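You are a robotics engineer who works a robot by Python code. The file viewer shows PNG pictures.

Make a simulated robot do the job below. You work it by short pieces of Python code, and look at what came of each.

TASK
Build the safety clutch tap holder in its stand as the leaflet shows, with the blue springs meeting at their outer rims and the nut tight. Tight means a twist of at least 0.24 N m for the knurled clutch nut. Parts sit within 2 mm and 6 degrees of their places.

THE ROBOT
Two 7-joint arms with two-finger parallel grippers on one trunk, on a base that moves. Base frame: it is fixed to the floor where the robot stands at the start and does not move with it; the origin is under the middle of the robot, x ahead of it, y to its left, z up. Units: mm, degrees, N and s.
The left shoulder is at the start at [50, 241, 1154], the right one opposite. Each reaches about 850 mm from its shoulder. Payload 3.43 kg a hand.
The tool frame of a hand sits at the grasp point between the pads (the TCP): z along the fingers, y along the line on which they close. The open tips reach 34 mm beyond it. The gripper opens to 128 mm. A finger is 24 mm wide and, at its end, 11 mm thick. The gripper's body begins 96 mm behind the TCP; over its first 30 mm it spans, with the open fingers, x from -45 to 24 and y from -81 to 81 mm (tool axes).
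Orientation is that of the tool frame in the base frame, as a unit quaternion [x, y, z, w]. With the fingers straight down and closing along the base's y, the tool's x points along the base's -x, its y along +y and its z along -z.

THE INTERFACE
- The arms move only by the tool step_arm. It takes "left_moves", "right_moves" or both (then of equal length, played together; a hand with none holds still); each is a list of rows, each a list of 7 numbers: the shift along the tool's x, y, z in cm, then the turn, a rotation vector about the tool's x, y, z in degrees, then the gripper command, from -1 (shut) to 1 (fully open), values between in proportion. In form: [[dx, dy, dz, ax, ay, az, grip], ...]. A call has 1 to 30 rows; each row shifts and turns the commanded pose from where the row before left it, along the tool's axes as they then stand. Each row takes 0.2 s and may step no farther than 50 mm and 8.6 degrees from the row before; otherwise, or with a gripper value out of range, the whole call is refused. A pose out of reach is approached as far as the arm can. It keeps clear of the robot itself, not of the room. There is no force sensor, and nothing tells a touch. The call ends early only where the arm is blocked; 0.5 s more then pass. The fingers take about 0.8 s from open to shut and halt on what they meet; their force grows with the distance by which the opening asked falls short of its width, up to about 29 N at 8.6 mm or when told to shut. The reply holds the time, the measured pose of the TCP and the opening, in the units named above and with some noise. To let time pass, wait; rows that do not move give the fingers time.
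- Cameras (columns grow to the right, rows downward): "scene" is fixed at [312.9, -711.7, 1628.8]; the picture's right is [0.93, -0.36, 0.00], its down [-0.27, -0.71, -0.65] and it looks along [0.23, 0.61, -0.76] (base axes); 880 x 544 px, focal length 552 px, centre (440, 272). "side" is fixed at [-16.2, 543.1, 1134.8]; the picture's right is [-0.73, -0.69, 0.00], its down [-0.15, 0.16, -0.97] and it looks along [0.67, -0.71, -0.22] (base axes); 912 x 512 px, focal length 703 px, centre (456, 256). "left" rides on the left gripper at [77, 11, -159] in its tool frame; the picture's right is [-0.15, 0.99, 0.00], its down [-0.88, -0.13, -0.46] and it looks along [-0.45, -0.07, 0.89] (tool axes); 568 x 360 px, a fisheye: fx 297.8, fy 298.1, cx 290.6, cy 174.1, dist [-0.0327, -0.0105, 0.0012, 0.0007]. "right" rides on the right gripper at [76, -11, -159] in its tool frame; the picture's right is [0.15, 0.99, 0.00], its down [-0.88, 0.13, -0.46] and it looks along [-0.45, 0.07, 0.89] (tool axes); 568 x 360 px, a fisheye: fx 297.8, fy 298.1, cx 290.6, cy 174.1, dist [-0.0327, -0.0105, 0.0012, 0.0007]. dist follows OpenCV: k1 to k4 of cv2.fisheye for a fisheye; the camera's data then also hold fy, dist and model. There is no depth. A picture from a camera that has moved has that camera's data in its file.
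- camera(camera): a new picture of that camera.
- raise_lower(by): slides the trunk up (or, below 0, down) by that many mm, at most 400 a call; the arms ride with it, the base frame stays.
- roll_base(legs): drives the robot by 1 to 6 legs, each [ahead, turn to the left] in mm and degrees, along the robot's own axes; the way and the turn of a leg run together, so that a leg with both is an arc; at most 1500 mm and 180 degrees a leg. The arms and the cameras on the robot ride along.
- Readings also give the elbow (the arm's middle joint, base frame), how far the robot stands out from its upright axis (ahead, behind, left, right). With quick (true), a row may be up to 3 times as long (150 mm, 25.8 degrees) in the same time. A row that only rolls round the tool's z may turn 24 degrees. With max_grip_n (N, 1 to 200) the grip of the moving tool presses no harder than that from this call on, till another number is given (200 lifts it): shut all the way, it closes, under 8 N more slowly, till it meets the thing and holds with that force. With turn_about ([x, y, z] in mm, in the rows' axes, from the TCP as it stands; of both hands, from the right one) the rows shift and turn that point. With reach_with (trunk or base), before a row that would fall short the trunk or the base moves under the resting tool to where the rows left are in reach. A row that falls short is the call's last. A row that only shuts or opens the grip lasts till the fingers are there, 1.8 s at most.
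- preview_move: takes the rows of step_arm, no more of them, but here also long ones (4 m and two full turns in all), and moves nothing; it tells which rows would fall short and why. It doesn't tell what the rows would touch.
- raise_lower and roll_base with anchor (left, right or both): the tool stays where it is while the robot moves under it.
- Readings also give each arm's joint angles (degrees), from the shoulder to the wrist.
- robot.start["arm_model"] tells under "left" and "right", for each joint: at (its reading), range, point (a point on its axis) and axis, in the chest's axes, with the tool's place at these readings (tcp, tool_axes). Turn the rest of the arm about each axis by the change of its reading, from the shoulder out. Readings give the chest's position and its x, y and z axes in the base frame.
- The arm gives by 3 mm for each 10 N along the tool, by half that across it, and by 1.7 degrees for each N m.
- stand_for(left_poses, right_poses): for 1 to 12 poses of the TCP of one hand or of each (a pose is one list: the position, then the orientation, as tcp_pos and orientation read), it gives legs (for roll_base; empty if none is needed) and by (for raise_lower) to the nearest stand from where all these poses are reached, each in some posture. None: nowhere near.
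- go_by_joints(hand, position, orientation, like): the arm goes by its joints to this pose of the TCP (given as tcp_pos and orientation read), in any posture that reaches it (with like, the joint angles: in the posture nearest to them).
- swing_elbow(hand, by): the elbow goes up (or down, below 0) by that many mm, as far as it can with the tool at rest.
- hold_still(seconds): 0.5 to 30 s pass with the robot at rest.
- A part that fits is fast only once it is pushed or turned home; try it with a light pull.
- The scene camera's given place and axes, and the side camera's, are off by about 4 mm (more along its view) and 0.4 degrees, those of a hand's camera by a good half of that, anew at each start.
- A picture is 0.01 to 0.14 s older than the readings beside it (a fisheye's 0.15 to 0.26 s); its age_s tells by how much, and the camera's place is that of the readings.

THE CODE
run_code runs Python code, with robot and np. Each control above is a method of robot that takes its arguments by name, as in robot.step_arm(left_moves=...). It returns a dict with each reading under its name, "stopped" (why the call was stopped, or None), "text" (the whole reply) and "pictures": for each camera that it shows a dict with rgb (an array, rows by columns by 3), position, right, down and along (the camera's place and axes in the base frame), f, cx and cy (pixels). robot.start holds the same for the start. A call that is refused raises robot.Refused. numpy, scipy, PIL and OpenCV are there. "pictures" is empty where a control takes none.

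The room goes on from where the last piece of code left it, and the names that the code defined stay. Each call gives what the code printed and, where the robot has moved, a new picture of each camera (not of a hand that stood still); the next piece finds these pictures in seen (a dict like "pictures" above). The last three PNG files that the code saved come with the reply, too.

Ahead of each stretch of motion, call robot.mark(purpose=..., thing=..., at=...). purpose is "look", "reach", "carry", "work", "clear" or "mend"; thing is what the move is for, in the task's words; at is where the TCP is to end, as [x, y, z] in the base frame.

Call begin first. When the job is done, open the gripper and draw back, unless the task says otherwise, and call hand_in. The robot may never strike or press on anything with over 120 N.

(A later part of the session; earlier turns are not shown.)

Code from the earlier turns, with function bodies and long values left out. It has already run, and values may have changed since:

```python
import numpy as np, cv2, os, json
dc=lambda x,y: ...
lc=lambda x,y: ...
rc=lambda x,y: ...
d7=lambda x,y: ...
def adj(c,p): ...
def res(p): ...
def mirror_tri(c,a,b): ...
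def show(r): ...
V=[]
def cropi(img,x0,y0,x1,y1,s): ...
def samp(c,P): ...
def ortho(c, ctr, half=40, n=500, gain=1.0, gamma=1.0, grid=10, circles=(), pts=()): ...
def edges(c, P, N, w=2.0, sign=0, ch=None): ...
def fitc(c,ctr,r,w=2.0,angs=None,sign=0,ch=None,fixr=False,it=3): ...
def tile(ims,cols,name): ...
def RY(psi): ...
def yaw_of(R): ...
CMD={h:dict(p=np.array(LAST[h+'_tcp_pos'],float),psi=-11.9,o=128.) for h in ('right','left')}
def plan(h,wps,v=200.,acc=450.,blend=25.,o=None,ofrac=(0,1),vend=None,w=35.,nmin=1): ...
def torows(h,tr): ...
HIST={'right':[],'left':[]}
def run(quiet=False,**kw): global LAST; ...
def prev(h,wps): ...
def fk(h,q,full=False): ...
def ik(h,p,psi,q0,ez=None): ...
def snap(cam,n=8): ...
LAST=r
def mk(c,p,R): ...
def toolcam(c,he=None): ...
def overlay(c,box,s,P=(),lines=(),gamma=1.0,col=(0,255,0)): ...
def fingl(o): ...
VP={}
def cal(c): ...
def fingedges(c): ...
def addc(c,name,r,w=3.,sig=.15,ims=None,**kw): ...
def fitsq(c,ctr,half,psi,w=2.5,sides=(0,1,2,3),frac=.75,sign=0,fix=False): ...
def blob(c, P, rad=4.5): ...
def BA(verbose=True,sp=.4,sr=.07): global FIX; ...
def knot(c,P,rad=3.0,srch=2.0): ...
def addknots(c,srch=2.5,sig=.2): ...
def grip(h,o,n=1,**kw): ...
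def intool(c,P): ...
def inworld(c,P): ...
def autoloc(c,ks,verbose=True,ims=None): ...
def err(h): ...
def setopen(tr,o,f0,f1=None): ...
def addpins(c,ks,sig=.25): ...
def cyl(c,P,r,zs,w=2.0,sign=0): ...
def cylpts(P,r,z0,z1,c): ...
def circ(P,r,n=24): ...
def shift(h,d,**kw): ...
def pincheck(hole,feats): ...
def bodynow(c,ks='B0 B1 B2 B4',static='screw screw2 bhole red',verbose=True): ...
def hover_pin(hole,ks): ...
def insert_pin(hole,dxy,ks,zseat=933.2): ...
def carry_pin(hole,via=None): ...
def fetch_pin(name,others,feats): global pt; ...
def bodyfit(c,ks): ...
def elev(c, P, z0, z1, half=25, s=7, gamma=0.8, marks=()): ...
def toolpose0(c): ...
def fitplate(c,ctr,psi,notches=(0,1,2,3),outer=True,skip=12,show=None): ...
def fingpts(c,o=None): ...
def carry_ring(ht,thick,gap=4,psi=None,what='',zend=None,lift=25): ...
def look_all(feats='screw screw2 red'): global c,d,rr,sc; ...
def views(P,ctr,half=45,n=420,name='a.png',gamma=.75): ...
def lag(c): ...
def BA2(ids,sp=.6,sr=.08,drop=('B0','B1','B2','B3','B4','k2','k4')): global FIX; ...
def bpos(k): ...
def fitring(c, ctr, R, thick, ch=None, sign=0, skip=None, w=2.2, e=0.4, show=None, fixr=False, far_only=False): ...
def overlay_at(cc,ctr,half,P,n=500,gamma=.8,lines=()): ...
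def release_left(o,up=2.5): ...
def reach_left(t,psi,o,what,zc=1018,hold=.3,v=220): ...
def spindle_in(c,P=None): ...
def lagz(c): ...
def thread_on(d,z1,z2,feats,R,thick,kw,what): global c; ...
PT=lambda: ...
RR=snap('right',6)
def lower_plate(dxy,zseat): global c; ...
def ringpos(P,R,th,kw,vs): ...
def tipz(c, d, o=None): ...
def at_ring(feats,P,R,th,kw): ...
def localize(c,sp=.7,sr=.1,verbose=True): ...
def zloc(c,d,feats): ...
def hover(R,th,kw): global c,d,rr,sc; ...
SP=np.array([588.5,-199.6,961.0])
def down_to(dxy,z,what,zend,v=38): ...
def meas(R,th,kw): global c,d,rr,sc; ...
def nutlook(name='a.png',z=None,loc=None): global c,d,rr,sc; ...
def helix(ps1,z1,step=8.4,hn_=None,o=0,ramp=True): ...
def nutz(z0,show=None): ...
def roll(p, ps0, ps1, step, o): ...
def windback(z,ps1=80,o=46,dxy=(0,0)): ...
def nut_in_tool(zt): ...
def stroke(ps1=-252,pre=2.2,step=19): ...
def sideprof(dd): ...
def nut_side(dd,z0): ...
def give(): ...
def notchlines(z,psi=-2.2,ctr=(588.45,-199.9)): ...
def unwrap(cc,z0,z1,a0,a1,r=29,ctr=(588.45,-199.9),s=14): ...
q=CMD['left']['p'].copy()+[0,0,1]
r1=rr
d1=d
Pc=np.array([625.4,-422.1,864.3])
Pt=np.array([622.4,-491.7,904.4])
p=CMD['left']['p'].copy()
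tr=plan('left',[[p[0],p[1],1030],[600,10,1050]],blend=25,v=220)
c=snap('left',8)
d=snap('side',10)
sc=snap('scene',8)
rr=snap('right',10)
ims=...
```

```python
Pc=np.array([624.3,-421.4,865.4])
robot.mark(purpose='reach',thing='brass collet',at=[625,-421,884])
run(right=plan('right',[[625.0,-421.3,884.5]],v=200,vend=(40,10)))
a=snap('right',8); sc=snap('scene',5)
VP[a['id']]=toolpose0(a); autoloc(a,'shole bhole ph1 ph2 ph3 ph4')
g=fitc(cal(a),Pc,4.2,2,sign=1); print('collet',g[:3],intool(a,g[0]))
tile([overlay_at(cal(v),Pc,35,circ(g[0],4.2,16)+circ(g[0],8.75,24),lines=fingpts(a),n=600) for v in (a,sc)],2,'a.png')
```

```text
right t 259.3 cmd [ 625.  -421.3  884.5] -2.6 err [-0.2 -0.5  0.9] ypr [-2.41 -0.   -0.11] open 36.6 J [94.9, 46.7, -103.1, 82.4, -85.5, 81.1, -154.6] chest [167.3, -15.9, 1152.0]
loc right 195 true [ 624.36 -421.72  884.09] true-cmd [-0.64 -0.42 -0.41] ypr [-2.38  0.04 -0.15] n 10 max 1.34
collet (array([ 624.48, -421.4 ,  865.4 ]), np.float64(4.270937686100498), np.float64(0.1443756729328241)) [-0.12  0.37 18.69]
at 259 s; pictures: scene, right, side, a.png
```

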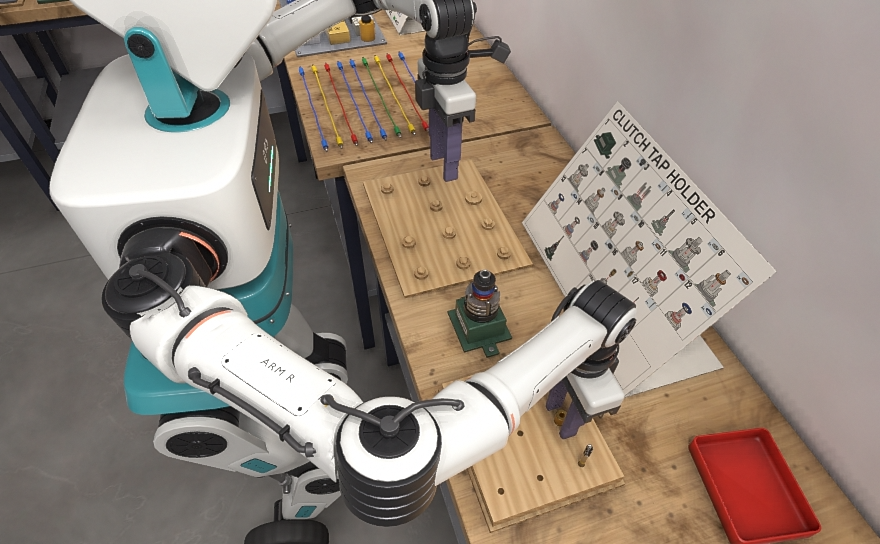

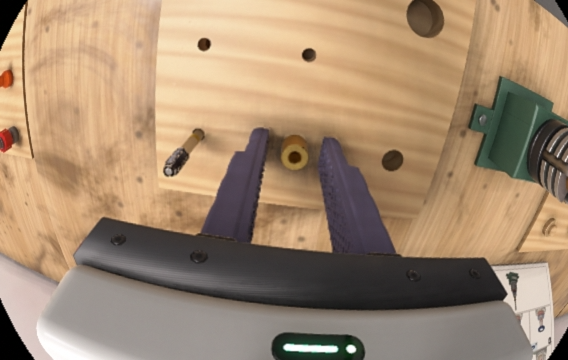

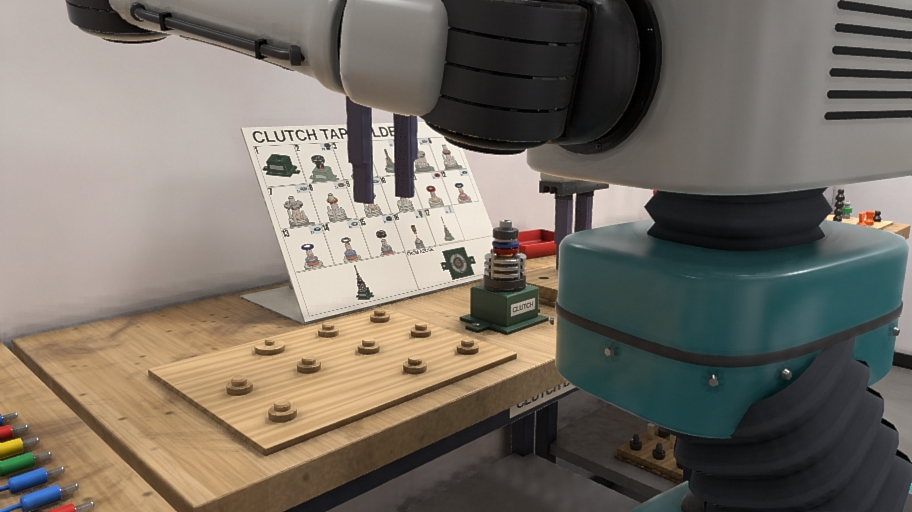

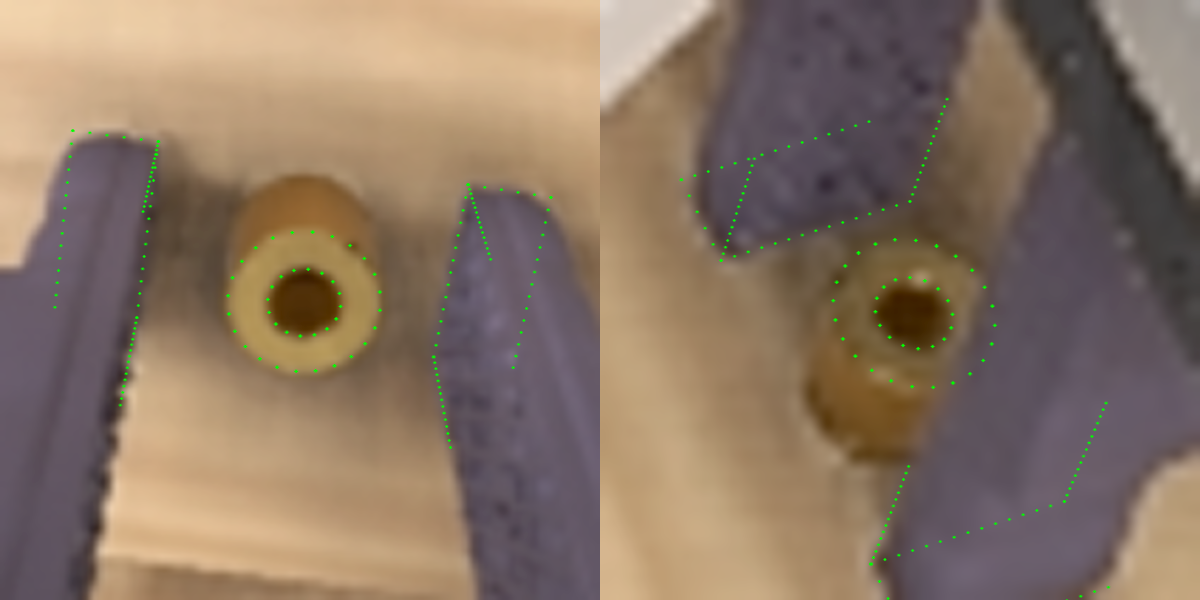

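```python
A_tap=a; SC_tap=sc
grip('right',0)
a=snap('right',6); VP[a['id']]=VP[A_tap['id']]
g=fitc(cal(a),Pc,4.2,2,sign=1); hc=intool(a,g[0]); print(hc,g[1:3])
if abs(LAST['right_opening']-16.8)<2:
    SPn=np.array([588.7,-199.8,961.]); t=SPn-RY(-2.6)@np.array([hc[0],hc[1],0])+[.5,0,0]; p=CMD['right']['p']
    robot.mark(purpose='carry',thing='brass collet',at=[589,-200,1000])
    tr=plan('right',[[p[0],p[1],p[2]+28]],v=70,acc=300)
    tr=plan('right',[[p[0],p[1],p[2]+70],[t[0]+14,t[1]-85,1046],[t[0],t[1],1046],[t[0],t[1],1031]],blend=[30,40,13],v=200,acc=300,vend=(40,8))
    run(right=tr)
    rr=snap('right',8); d=snap('side',10); sc=snap('scene',6); c=snap('left',8)
    autoloc(rr,'screw screw2 bhole red'); VP[c['id']]=VP[193]; autoloc(c,'screw2 red brC plateC washer blueNear',False)
    P0=inworld(rr,hc); print(P0)
    ims=[overlay_at(cal(v),P0-[0,0,25],40,circ(P0,4.2,16)+circ(P0-[0,0,40],5.7,16)+circ(SPn,6.1),n=700,gamma=.7) for v in (rr,c,d,sc)]
    tile(ims,2,'a.png'); tile([elev(cal(d),SPn,945,1025,half=25,s=11)],1,'b.png')
```

```text
right t 260.0 cmd [ 625.  -421.3  884.5] -2.6 err [-0.1 -0.4  1. ] ypr [-2.41 -0.   -0.11] open 16.9 J [94.9, 46.8, -103.1, 82.4, -85.5, 81.1, -154.6] chest [167.4, -15.9, 1152.0]
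[ 0.09 -0.08 18.69] (np.float64(4.249297048783633), np.float64(0.18504163600996731))
right t 263.1 cmd [ 589.3  -199.73 1031.  ] -2.6 err [-0.9   1.83  2.3 ] ypr [-2.41 -0.   -0.11] open 16.9 J [109.2, 26.3, -94.0, 94.8, -72.6, 93.2, -121.1] chest [166.8, -18.5, 1152.6]
loc right 197 true [ 588.21 -198.3  1031.2 ] true-cmd [-1.09  1.42  0.2 ] ypr [-2.37  0.01 -0.05] n 8 max 0.25
[ 588.11 -198.4  1012.51]
at 263 s; pictures: scene, right, side, a.png, b.png
```

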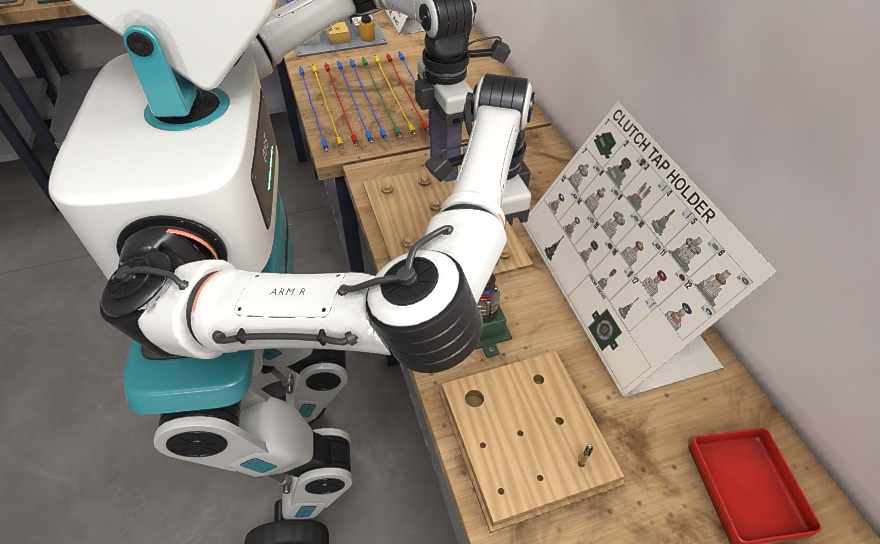

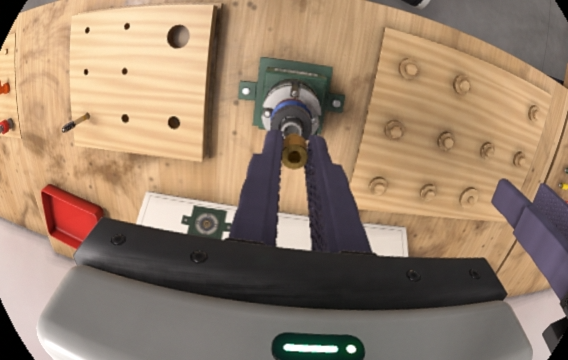

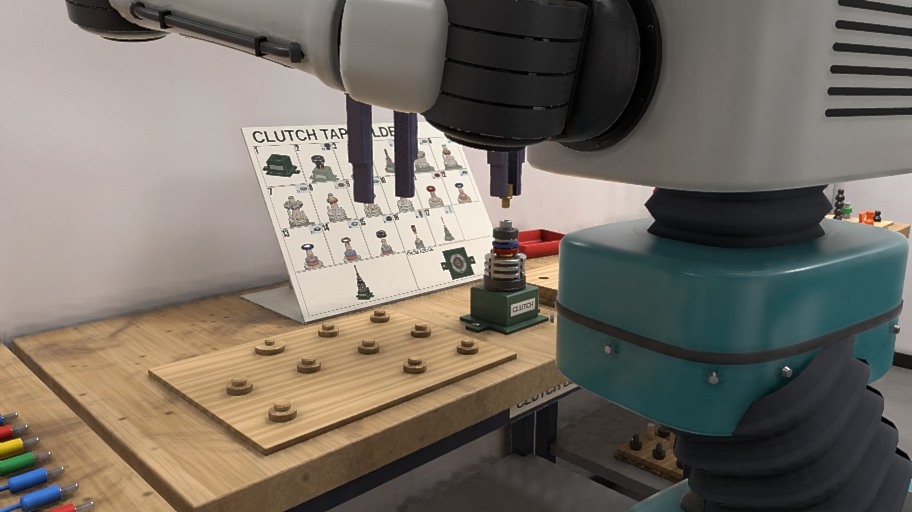

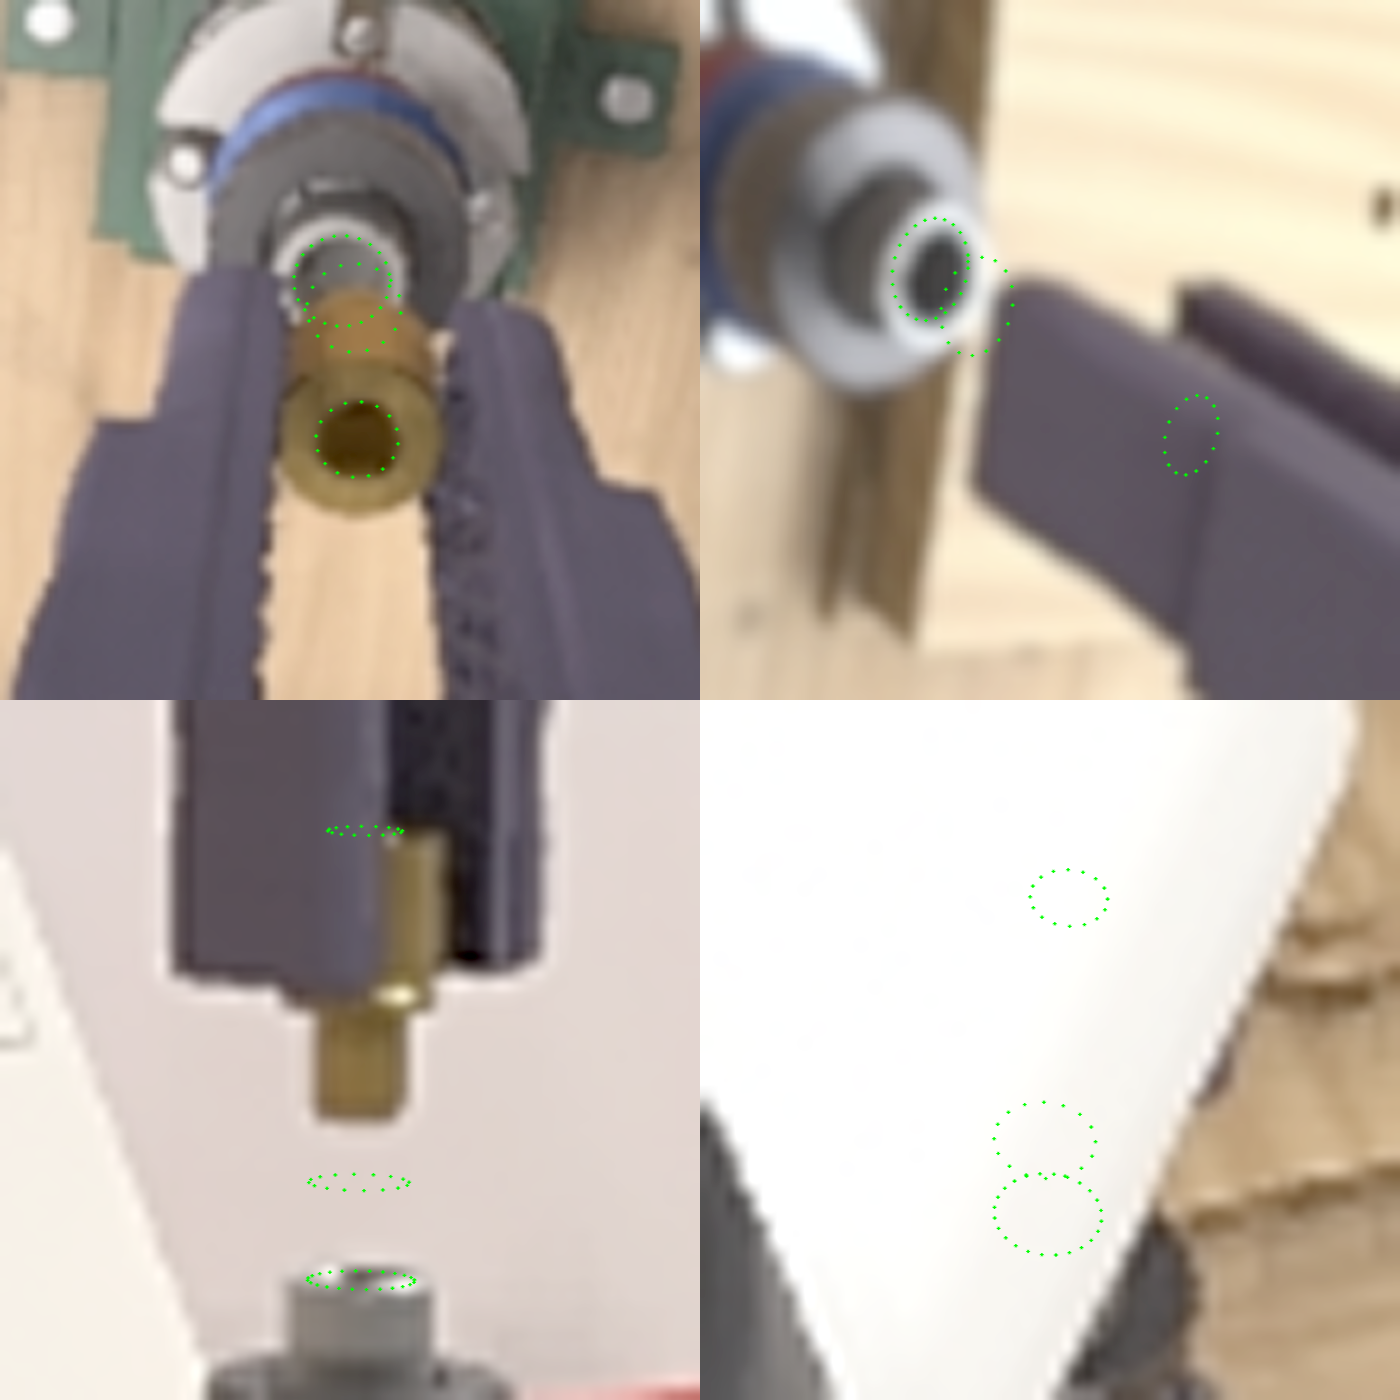

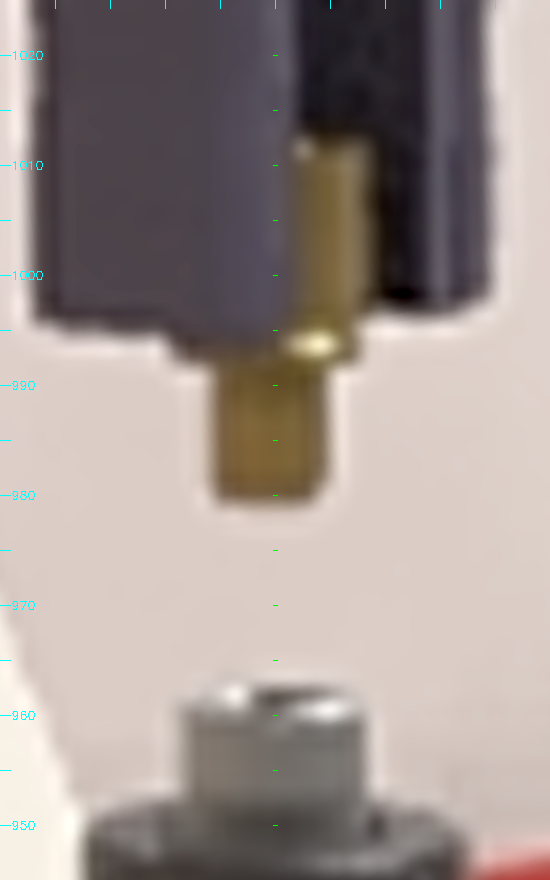

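```python
def rlook(h,rad,zb,rb,tgt,name='a.png'):
    global rr,d
    rr=snap('right',8); d=snap('side',10); autoloc(rr,'screw screw2 bhole red'); P0=inworld(rr,h)
    return P0
print(fitc(cal(rr),SPn,6.1,1.5,sign=1,fixr=True,angs=np.arange(100,260,5))[0])
p=CMD['right']['p']+[.6,-.8,0]
run(right=plan('right',[[p[0],p[1],1028],[p[0],p[1],1015.5]],v=38,blend=2))
P0=rlook(hc,4.2,0,0,0); g=fitc(cal(rr),P0,4.2,1.5,sign=1); print(P0,g[0])
print('side: shank',cyl(cal(d),SPn,5.2,[P0[2]-24,P0[2]-27,P0[2]-30])[1:],'spindle',cyl(cal(d),SPn,8.2,[954,956,958])[1:])
nutc=fitring(cal(rr),[588.7,-199.8,949.5],17.3,12,skip=(88,50),ch=(0,0,1),sign=1,fixr=True); print('nut',nutc)
ims=[overlay_at(cal(rr),P0-[0,0,25],32,circ(P0,4.2,16)+circ(SPn,8.2),n=700,gamma=.7),cv2.resize(elev(cal(d),SPn,945,1005,half=30,s=11),(700,700))]
tile(ims,2,'a.png')
```

```text
[ 588.8  -199.94  961.  ]
right t 264.2 cmd [ 589.9  -200.53 1015.5 ] -2.6 err [-0.1   0.73  1.2 ] ypr [-2.41 -0.   -0.11] open 16.9 J [107.6, 26.7, -94.8, 95.6, -74.1, 91.7, -121.0] chest [166.8, -18.5, 1152.6]
loc right 199 true [ 589.2  -200.79 1015.57] true-cmd [-0.7  -0.26  0.07] ypr [-2.42 -0.   -0.14] n 8 max 0.14
[ 589.1  -200.91  996.87] [ 589.24 -200.7   996.87]
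side: shank (array([0.07, 0.05, 0.  ]), array([10.85, 10.8 , 10.8 ])) spindle (array([-0.02,  0.  ,  0.  ]), array([16.75, 16.7 , 16.6 ]))
nut (array([ 589.18, -201.05,  949.5 ]), 17.3, 0.27)
at 264 s; pictures: scene, right, side, a.png
```

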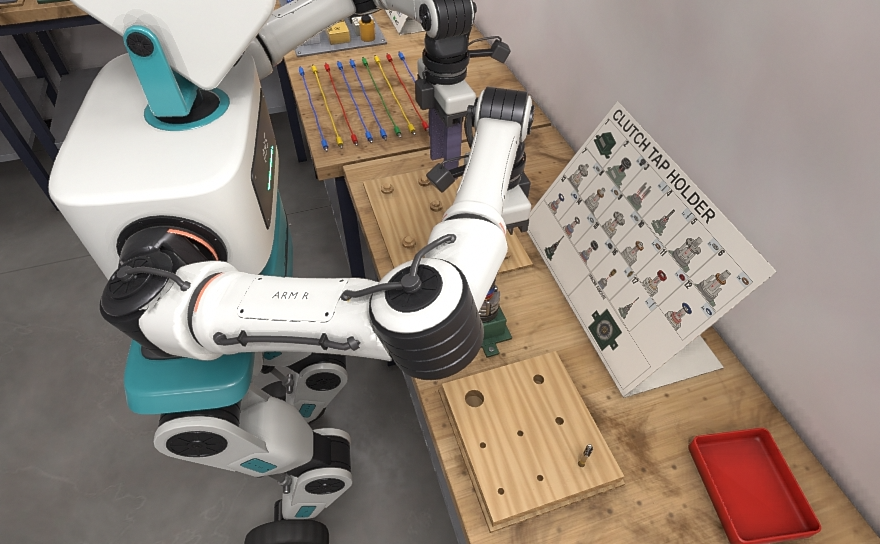

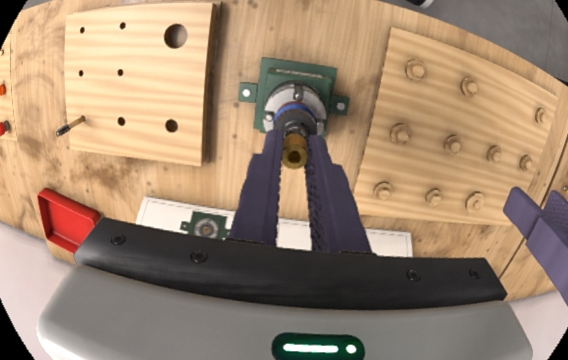

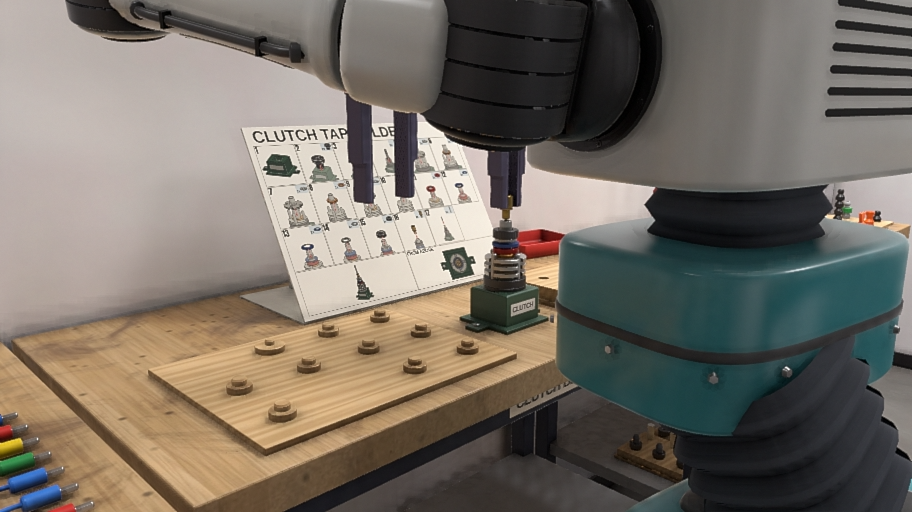

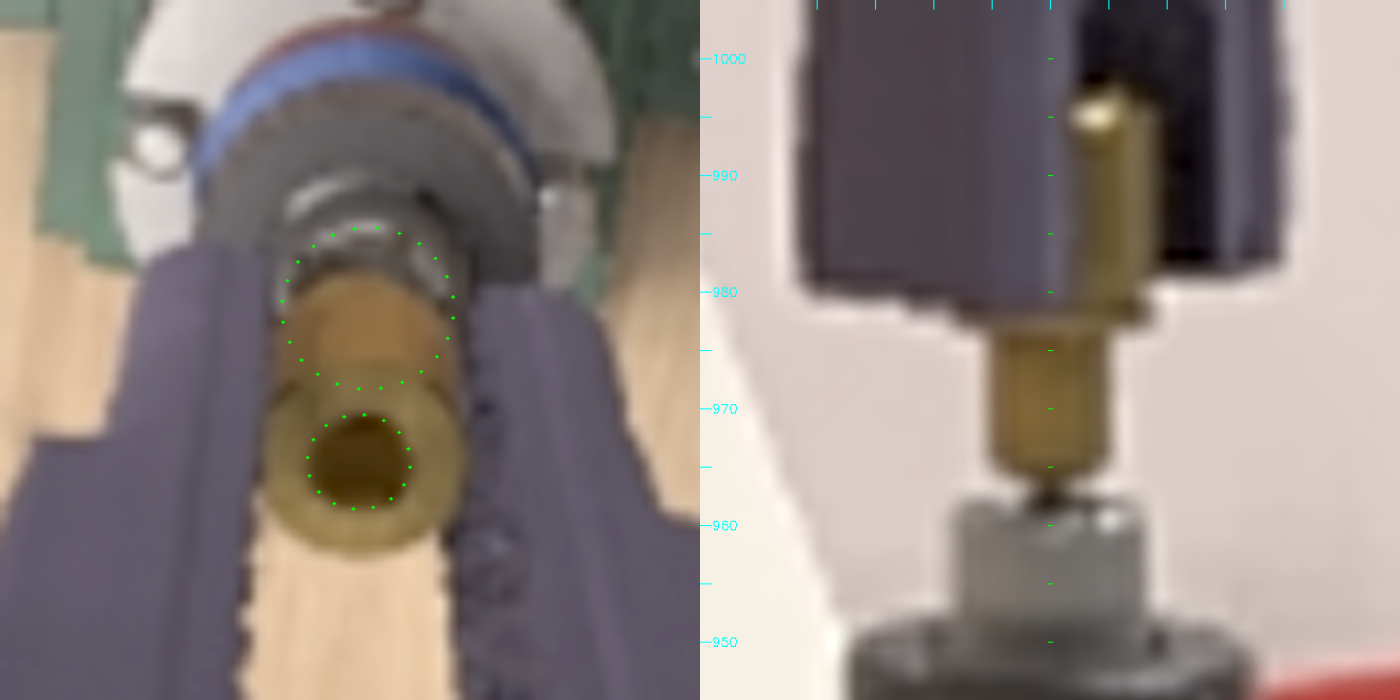

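```python
robot.mark(purpose='work',thing='brass collet',at=[590,-200,1000])
p=CMD['right']['p']+[-.35,.6,0]
run(right=plan('right',[[p[0],p[1],1014.5],[p[0],p[1],1003]],v=22,blend=1))
P0=rlook(hc,4.2,0,0,0); print(P0); E1=elev(cal(d),SPn,900,1005,half=32,s=8)
if lagz(rr)<3:
    run(right=plan('right',[[p[0],p[1],994.5]],v=20))
    P0=rlook(hc,4.2,0,0,0); print(P0,fitc(cal(rr),P0,4.2,1.5,sign=1)[0])
E2=elev(cal(d),SPn,900,1005,half=32,s=8); tile([E1,E2],2,'a.png')
```

```text
right t 265.3 cmd [ 589.55 -199.93 1003.  ] -2.6 err [-0.55  1.43  1.9 ] ypr [-2.41 -0.12 -0.23] open 16.9 J [106.6, 26.9, -95.4, 96.6, -75.3, 90.6, -120.5] chest [166.9, -18.5, 1152.6]
loc right 200 true [ 588.61 -199.78 1004.45] true-cmd [-0.94  0.15  1.45] ypr [-2.43  0.03 -0.16] n 8 max 0.83
[ 588.5  -199.91  985.76]
right t 266.1 cmd [ 589.55 -199.93  994.5 ] -2.6 err [-0.75 -0.67  6.8 ] ypr [-2.52 -0.12 -0.11] open 16.9 J [106.1, 26.9, -95.5, 96.5, -75.7, 90.3, -120.5] chest [166.9, -17.5, 1152.8]
loc right 201 true [ 589.25 -199.87 1000.16] true-cmd [-0.3   0.06  5.66] ypr [-2.47 -0.02 -0.04] n 8 max 0.55
[ 589.16 -199.95  981.47] [ 589.34 -199.72  981.47]
at 266 s; pictures: scene, right, side, a.png
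```

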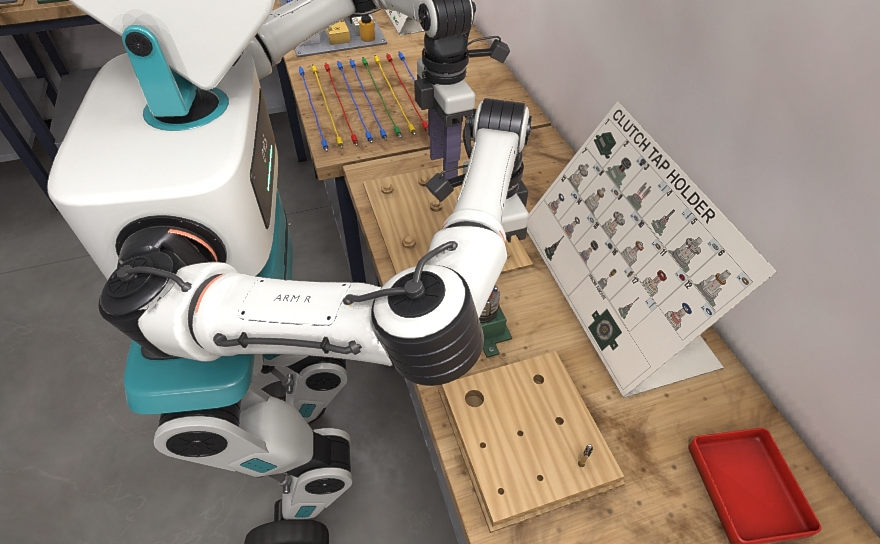

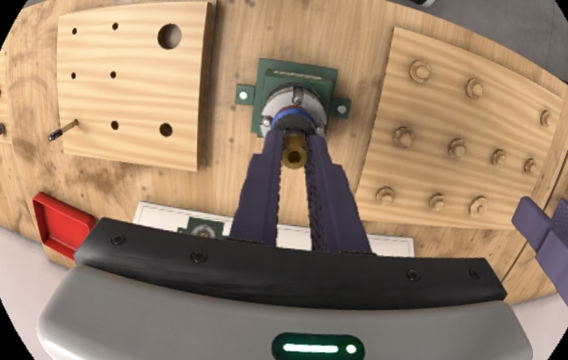

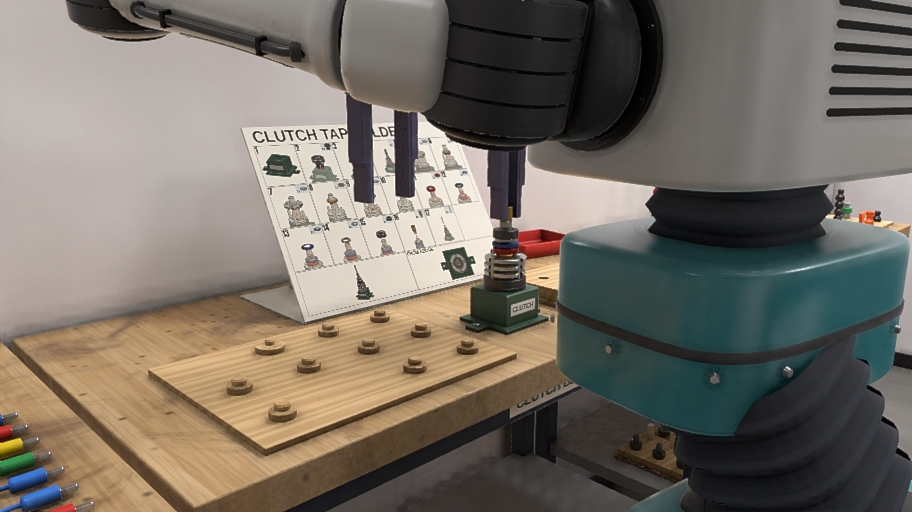

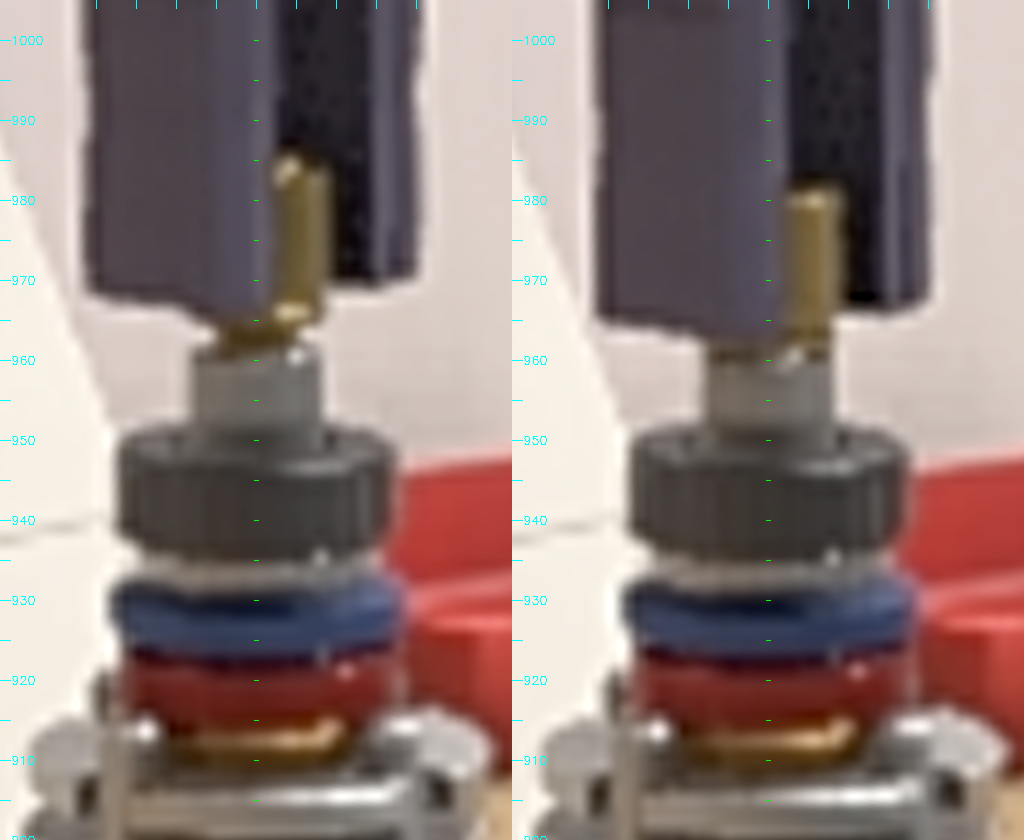

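```python
p=CMD['right']['p'].copy()
run(right=plan('right',[[p[0],p[1],1002.0]],v=22))
P0=rlook(hc,4.2,0,0,0); print(P0)
E3=elev(cal(d),SPn,900,1005,half=32,s=8); tile([E2,E3],2,'a.png')
```

```text
right t 266.8 cmd [ 589.55 -199.93 1002.  ] -2.6 err [-0.95 -0.77 -0.7 ] ypr [-2.52 -0.23 -0.11] open 16.9 J [106.2, 27.1, -95.4, 96.9, -75.7, 90.4, -120.2] chest [167.9, -17.1, 1153.5]
loc right 202 true [ 588.93 -199.97 1000.91] true-cmd [-0.62 -0.04 -1.09] ypr [-2.45 -0.01 -0.02] n 8 max 1.42
[ 588.84 -200.05  982.22]
at 267 s; pictures: scene, side, a.png
```

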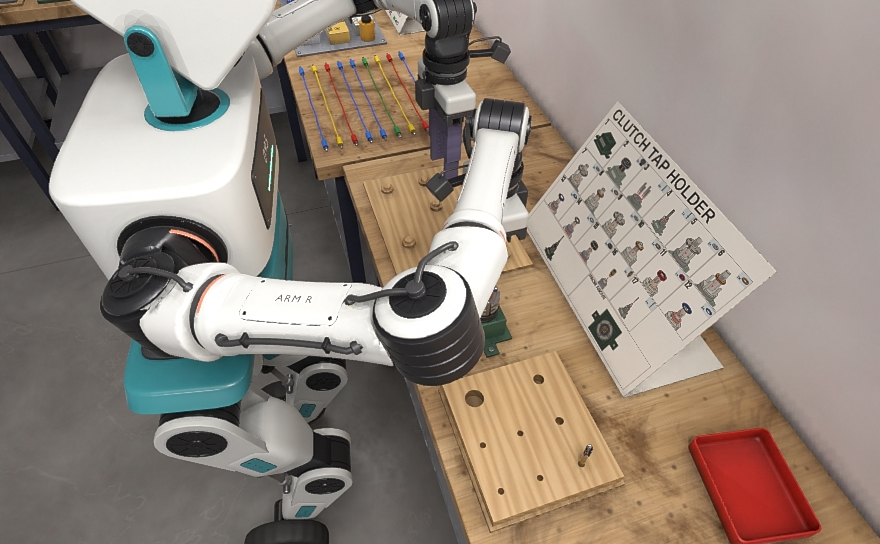

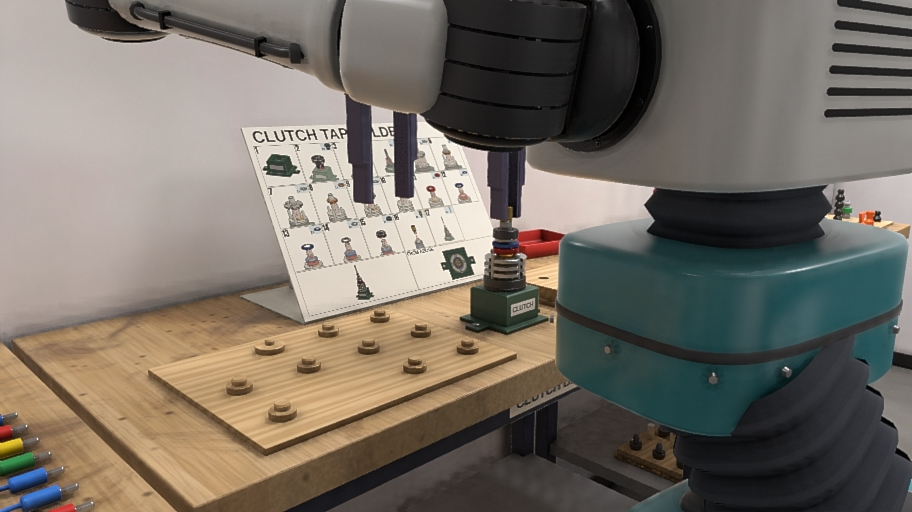

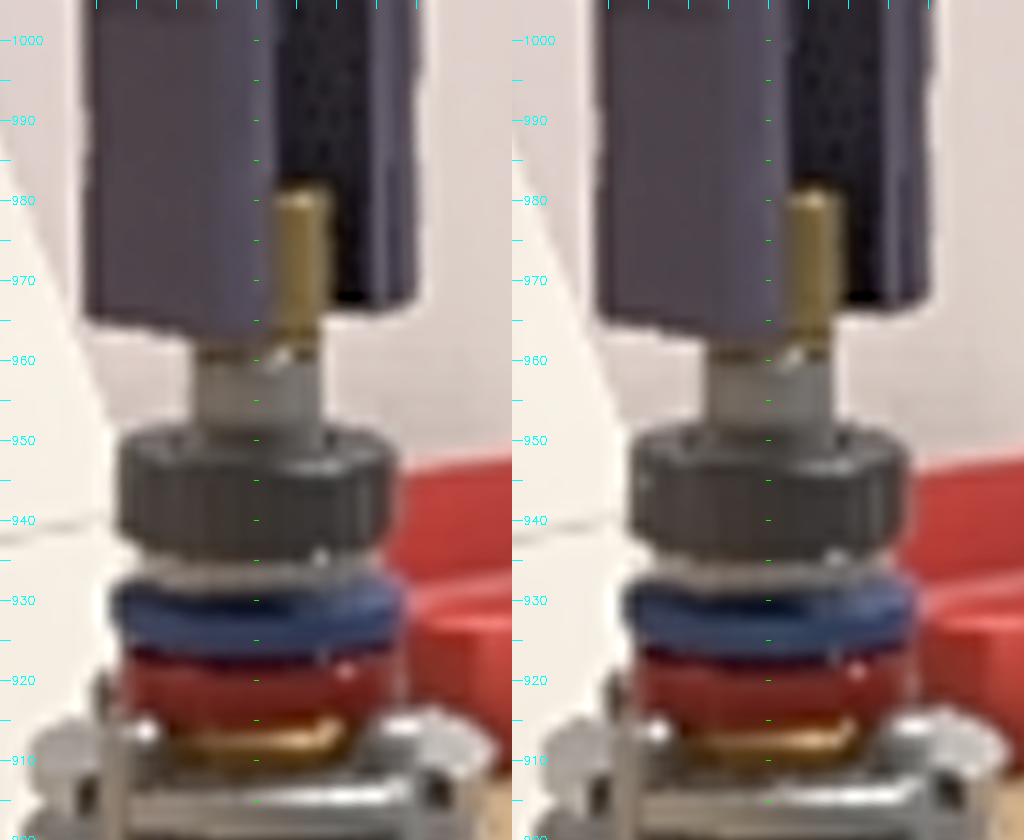

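```python
run(right=plan('right',[[p[0],p[1],1004.0]],v=15))
P0=rlook(hc,4.2,0,0,0); print(P0)
E4=elev(cal(d),SPn,900,1005,half=32,s=8); tile([E2,E4],2,'a.png')
```

```text
right t 267.3 cmd [ 589.55 -199.93 1004.  ] -2.6 err [-0.95 -0.87 -2.7 ] ypr [-2.41 -0.   -0.11] open 16.9 J [106.2, 27.1, -95.4, 96.8, -75.6, 90.4, -120.4] chest [167.8, -17.2, 1153.7]
loc right 203 true [ 588.79 -199.95 1000.84] true-cmd [-0.76 -0.03 -3.16] ypr [-2.38  0.02 -0.01] n 8 max 0.79
[ 588.68 -200.03  982.15]
at 267 s; pictures: scene, side, a.png
```

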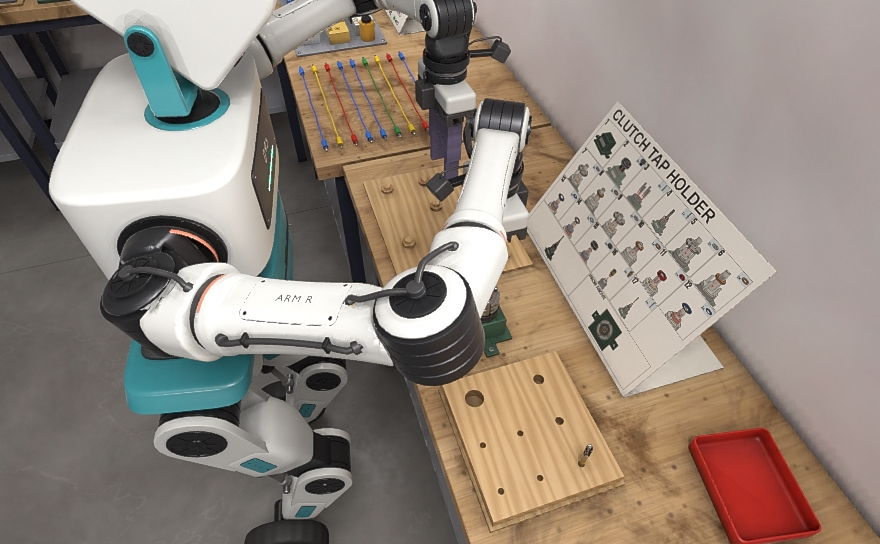

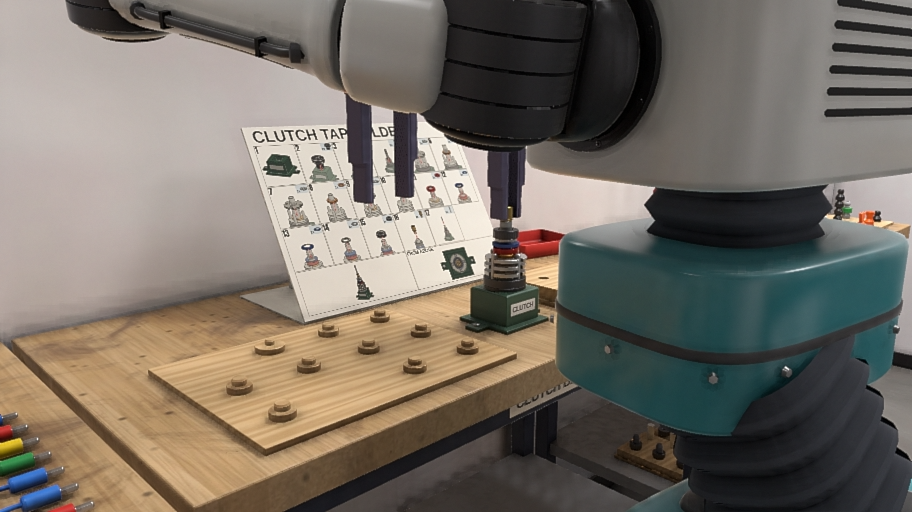

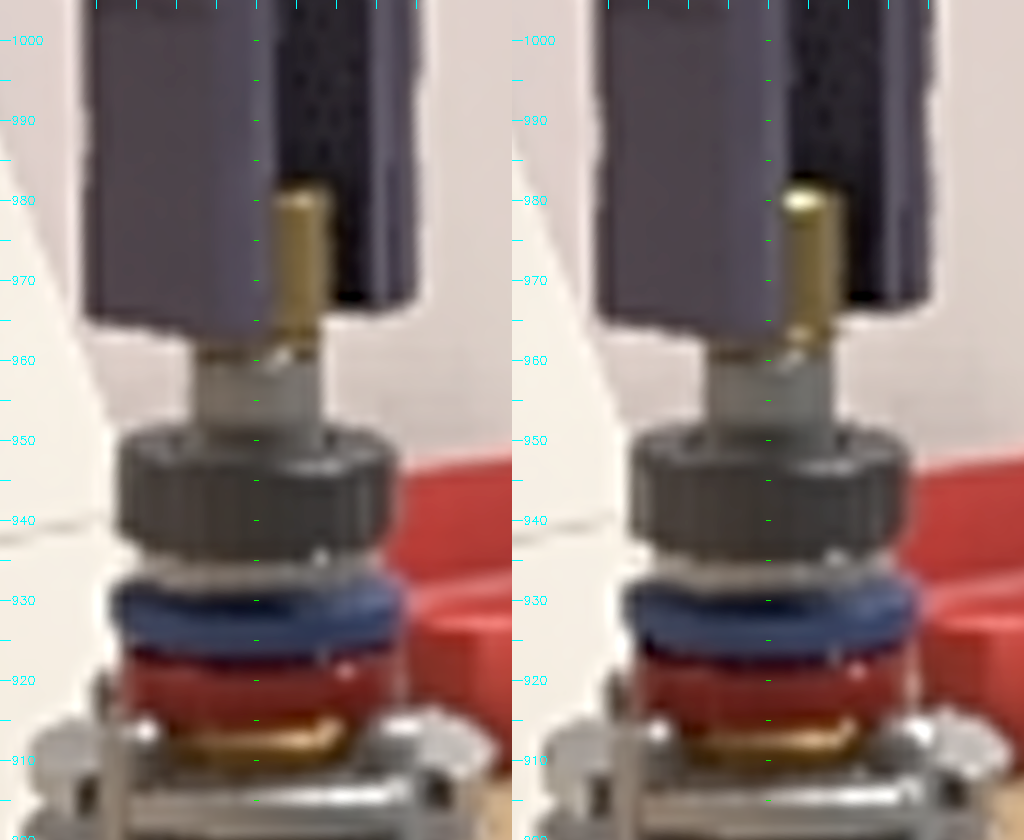

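```python
run(right=plan('right',[[p[0],p[1],1005.6]],v=15))
P0=rlook(hc,4.2,0,0,0); print(P0)
E5=elev(cal(d),SPn,900,1005,half=32,s=8); tile([E2,E5],2,'a.png')
```

```text
right t 267.9 cmd [ 589.55 -199.93 1005.6 ] -2.6 err [-0.25  1.33 -3.3 ] ypr [-2.41  0.11 -0.23] open 16.9 J [106.3, 26.8, -95.3, 96.5, -75.4, 90.7, -120.4] chest [167.9, -17.2, 1153.8]
loc right 204 true [ 588.95 -199.57 1001.21] true-cmd [-0.6   0.35 -4.39] ypr [-2.41  0.12 -0.13] n 8 max 0.97
[ 588.81 -199.69  982.52]
at 268 s; pictures: scene, side, a.png
```

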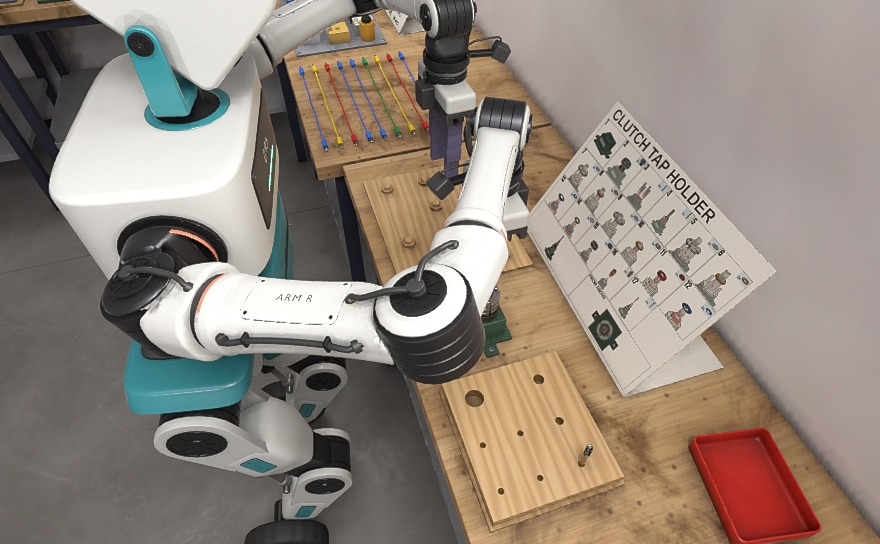

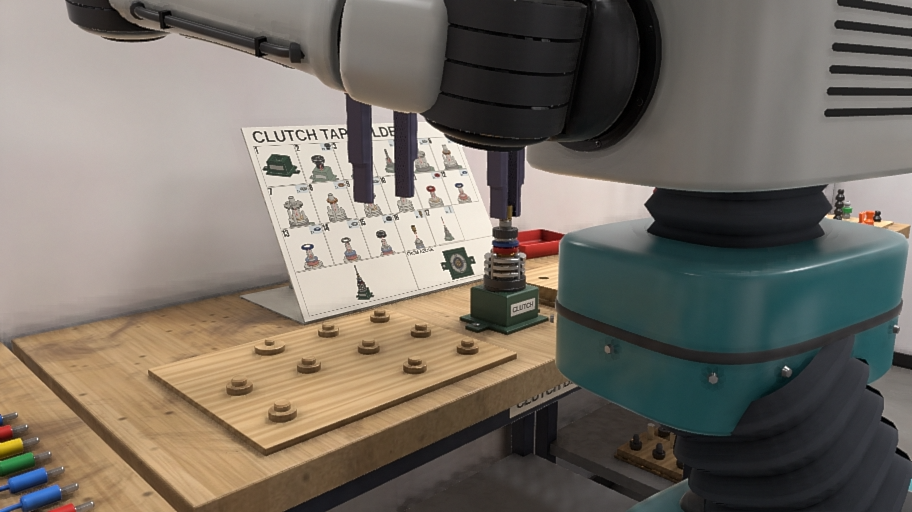

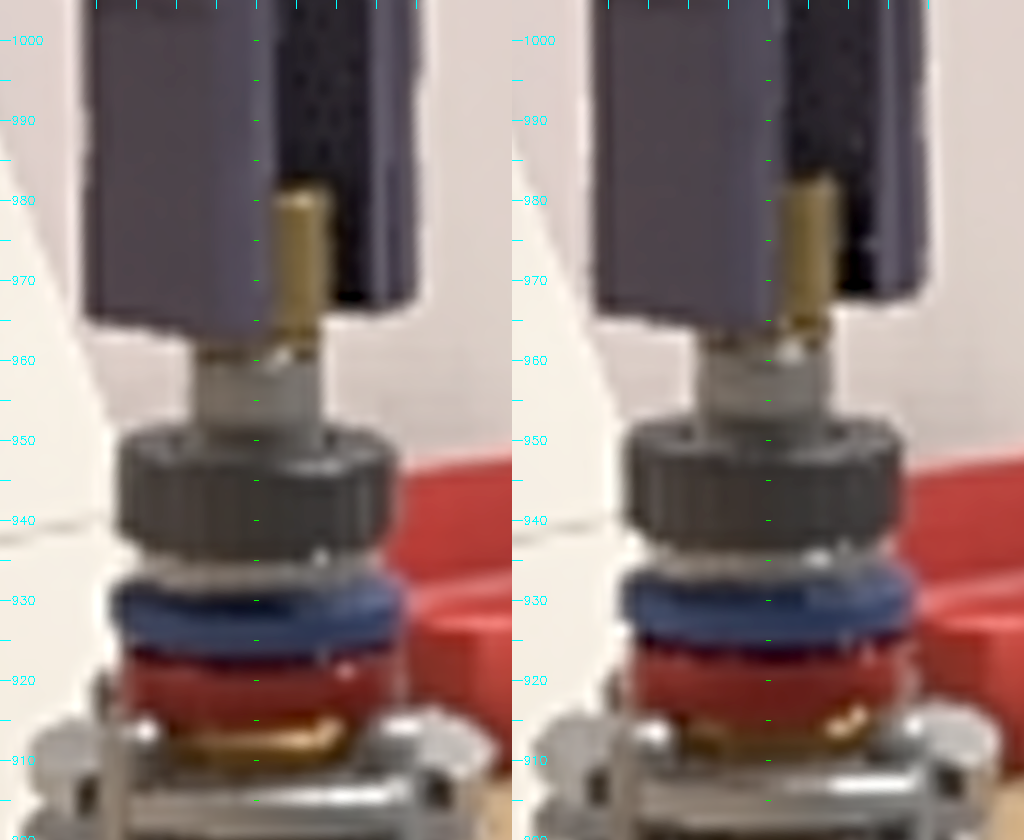

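```python
for i,(p_,ps,t,e) in enumerate(HIST['right']):
    print(i,np.round(p_,1),'err',np.round(t-p_,1))
```

```text
0 [ 517.5 -341.5  914. ] err [ 0.3 -0.3 -1.2]
1 [ 518.  -342.4  892.2] err [0.2 1.  0.1]
2 [ 518.  -342.4  892.2] err [0.3 0.9 0.1]
3 [ 588.2 -201.   944. ] err [-0.1 -0.5  1.1]
4 [ 587.8 -199.6  935.5] err [0.3 0.  0.1]
5 [ 587.8 -199.7  926. ] err [0.5 1.2 2.8]
6 [ 587.8 -200.   898.5] err [0.1 1.5 5.9]
7 [ 587.8 -200.   906.3] err [ 0.9  0.4 -0.7]
8 [ 587.8 -200.   906.3] err [-1.6 -0.2 -0.1]
9 [ 499.7 -417.   886.5] err [-0.7  0.9 -0.7]
10 [ 499.7 -417.   886.5] err [-0.7  0.9 -0.8]
11 [ 609.5 -200.1  952. ] err [-2.1  1.3  1.3]
12 [ 610.7 -201.7  945. ] err [-1.1  1.7  0.6]
13 [ 611.2 -201.   936. ] err [-0.   0.8  0.6]
14 [ 611.2 -201.   925. ] err [-1.1 -0.1  8. ]
15 [ 611.2 -201.   936.5] err [1.  1.5 0.6]
16 [ 611.2 -201.   939.5] err [-0.2 -0.3 -0.9]
17 [ 611.  -200.4  927. ] err [0.1 0.8 6.8]
18 [ 611.  -200.4  932. ] err [-2.2 -0.5  0.1]
19 [ 559.8 -419.4  886.5] err [ 0.7  1.9 -3.3]
20 [ 559.8 -419.4  886.5] err [ 0.7  2.  -3.3]
21 [ 591.6 -178.2  947.2] err [-0.4  0.2 -0.2]
22 [ 591.6 -178.2  938.7] err [-1.1  0.5 -0.1]
23 [ 591.6 -178.2  927.7] err [-0.6  0.7  2.9]
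24 [ 591.6 -178.2  932.7] err [-1.  -0.8  0.6]
25 [ 556.6 -489.2  887. ] err [-0.  -0.5  0.6]
26 [ 556.6 -489.2  887. ] err [ 0.4 -0.8  1.3]
27 [ 589.3 -222.6  949.5] err [-1.1 -2.3 -0.9]
28 [ 588.8 -221.6  939.3] err [ 0.7 -2.1 -0.4]
29 [ 588.8 -221.6  928.3] err [-0.5 -0.8  6.6]
30 [ 588.8 -221.6  933.3] err [-0.7 -0.4 -0.1]
31 [ 497.  -486.6  887. ] err [-1.  -1.4  0.1]
32 [ 497.  -486.6  887. ] err [-1.  -1.2  0.1]
33 [ 566.7 -199.4  948.5] err [ 1.4 -1.2 -0.3]
34 [ 565.6 -198.7  939. ] err [ 0.5 -1.1  1.2]
35 [ 565.6 -198.7  928. ] err [ 0.9 -1.3  5.7]
36 [ 565.6 -198.7  933. ] err [ 0.9 -1.1 -1. ]
37 [ 627.8 -346.5  958.5] err [-1.4 -2.   0.2]
38 [ 628.6 -344.5  958.5] err [-0.8 -1.6  1.5]
39 [ 588.9 -200.2 1024.9] err [ 0.1 -1.4 -0.8]
40 [ 588.9 -198.3 1007.9] err [ 1.7 -0.5  0.2]
41 [ 588.9 -198.5  955.5] err [ 1.4 -0.2  4.7]
42 [ 588.9 -198.5  960.5] err [-1. -1. -1.]
43 [ 625.5 -422.  1030. ] err [ 0.   0.2 -0.2]
44 [ 581. -265.  943.] err [ 1.6 -1.1 -0.3]
45 [ 585.4 -254.4  943. ] err [-0.2 -0.9 -0.2]
46 [ 585.4 -268.4  943. ] err [0.9 1.6 0.5]
47 [ 566.  -245.2  943. ] err [-1.3 -2.2 -0.1]
48 [ 573.1 -244.1  943. ] err [-0.9 -0.4  1. ]
49 [ 567.1 -286.1  955. ] err [-1.  -1.1  0.3]
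50 [ 625.5 -422.  1030. ] err [-0.6  0.9  0.8]
51 [ 585.4 -254.4  943. ] err [-0.7  0.6  0.2]
52 [ 625.5 -422.  1030. ] err [-1.6 -0.8  2.4]
53 [ 625.  -421.3  884.5] err [-0.2 -0.5  0.9]
54 [ 625.  -421.3  884.5] err [-0.1 -0.4  1. ]
55 [ 589.3 -199.7 1031. ] err [-0.9  1.8  2.3]
56 [ 589.9 -200.5 1015.5] err [-0.1  0.7  1.2]
57 [ 589.5 -199.9 1003. ] err [-0.5  1.4  1.9]
58 [ 589.5 -199.9  994.5] err [-0.7 -0.7  6.8]
59 [ 589.5 -199.9 1002. ] err [-0.9 -0.8 -0.7]
60 [ 589.5 -199.9 1004. ] err [-0.9 -0.9 -2.7]
61 [ 589.5 -199.9 1005.6] err [-0.2  1.3 -3.3]
at 268 s; pictures: none, as the robot has not moved
```

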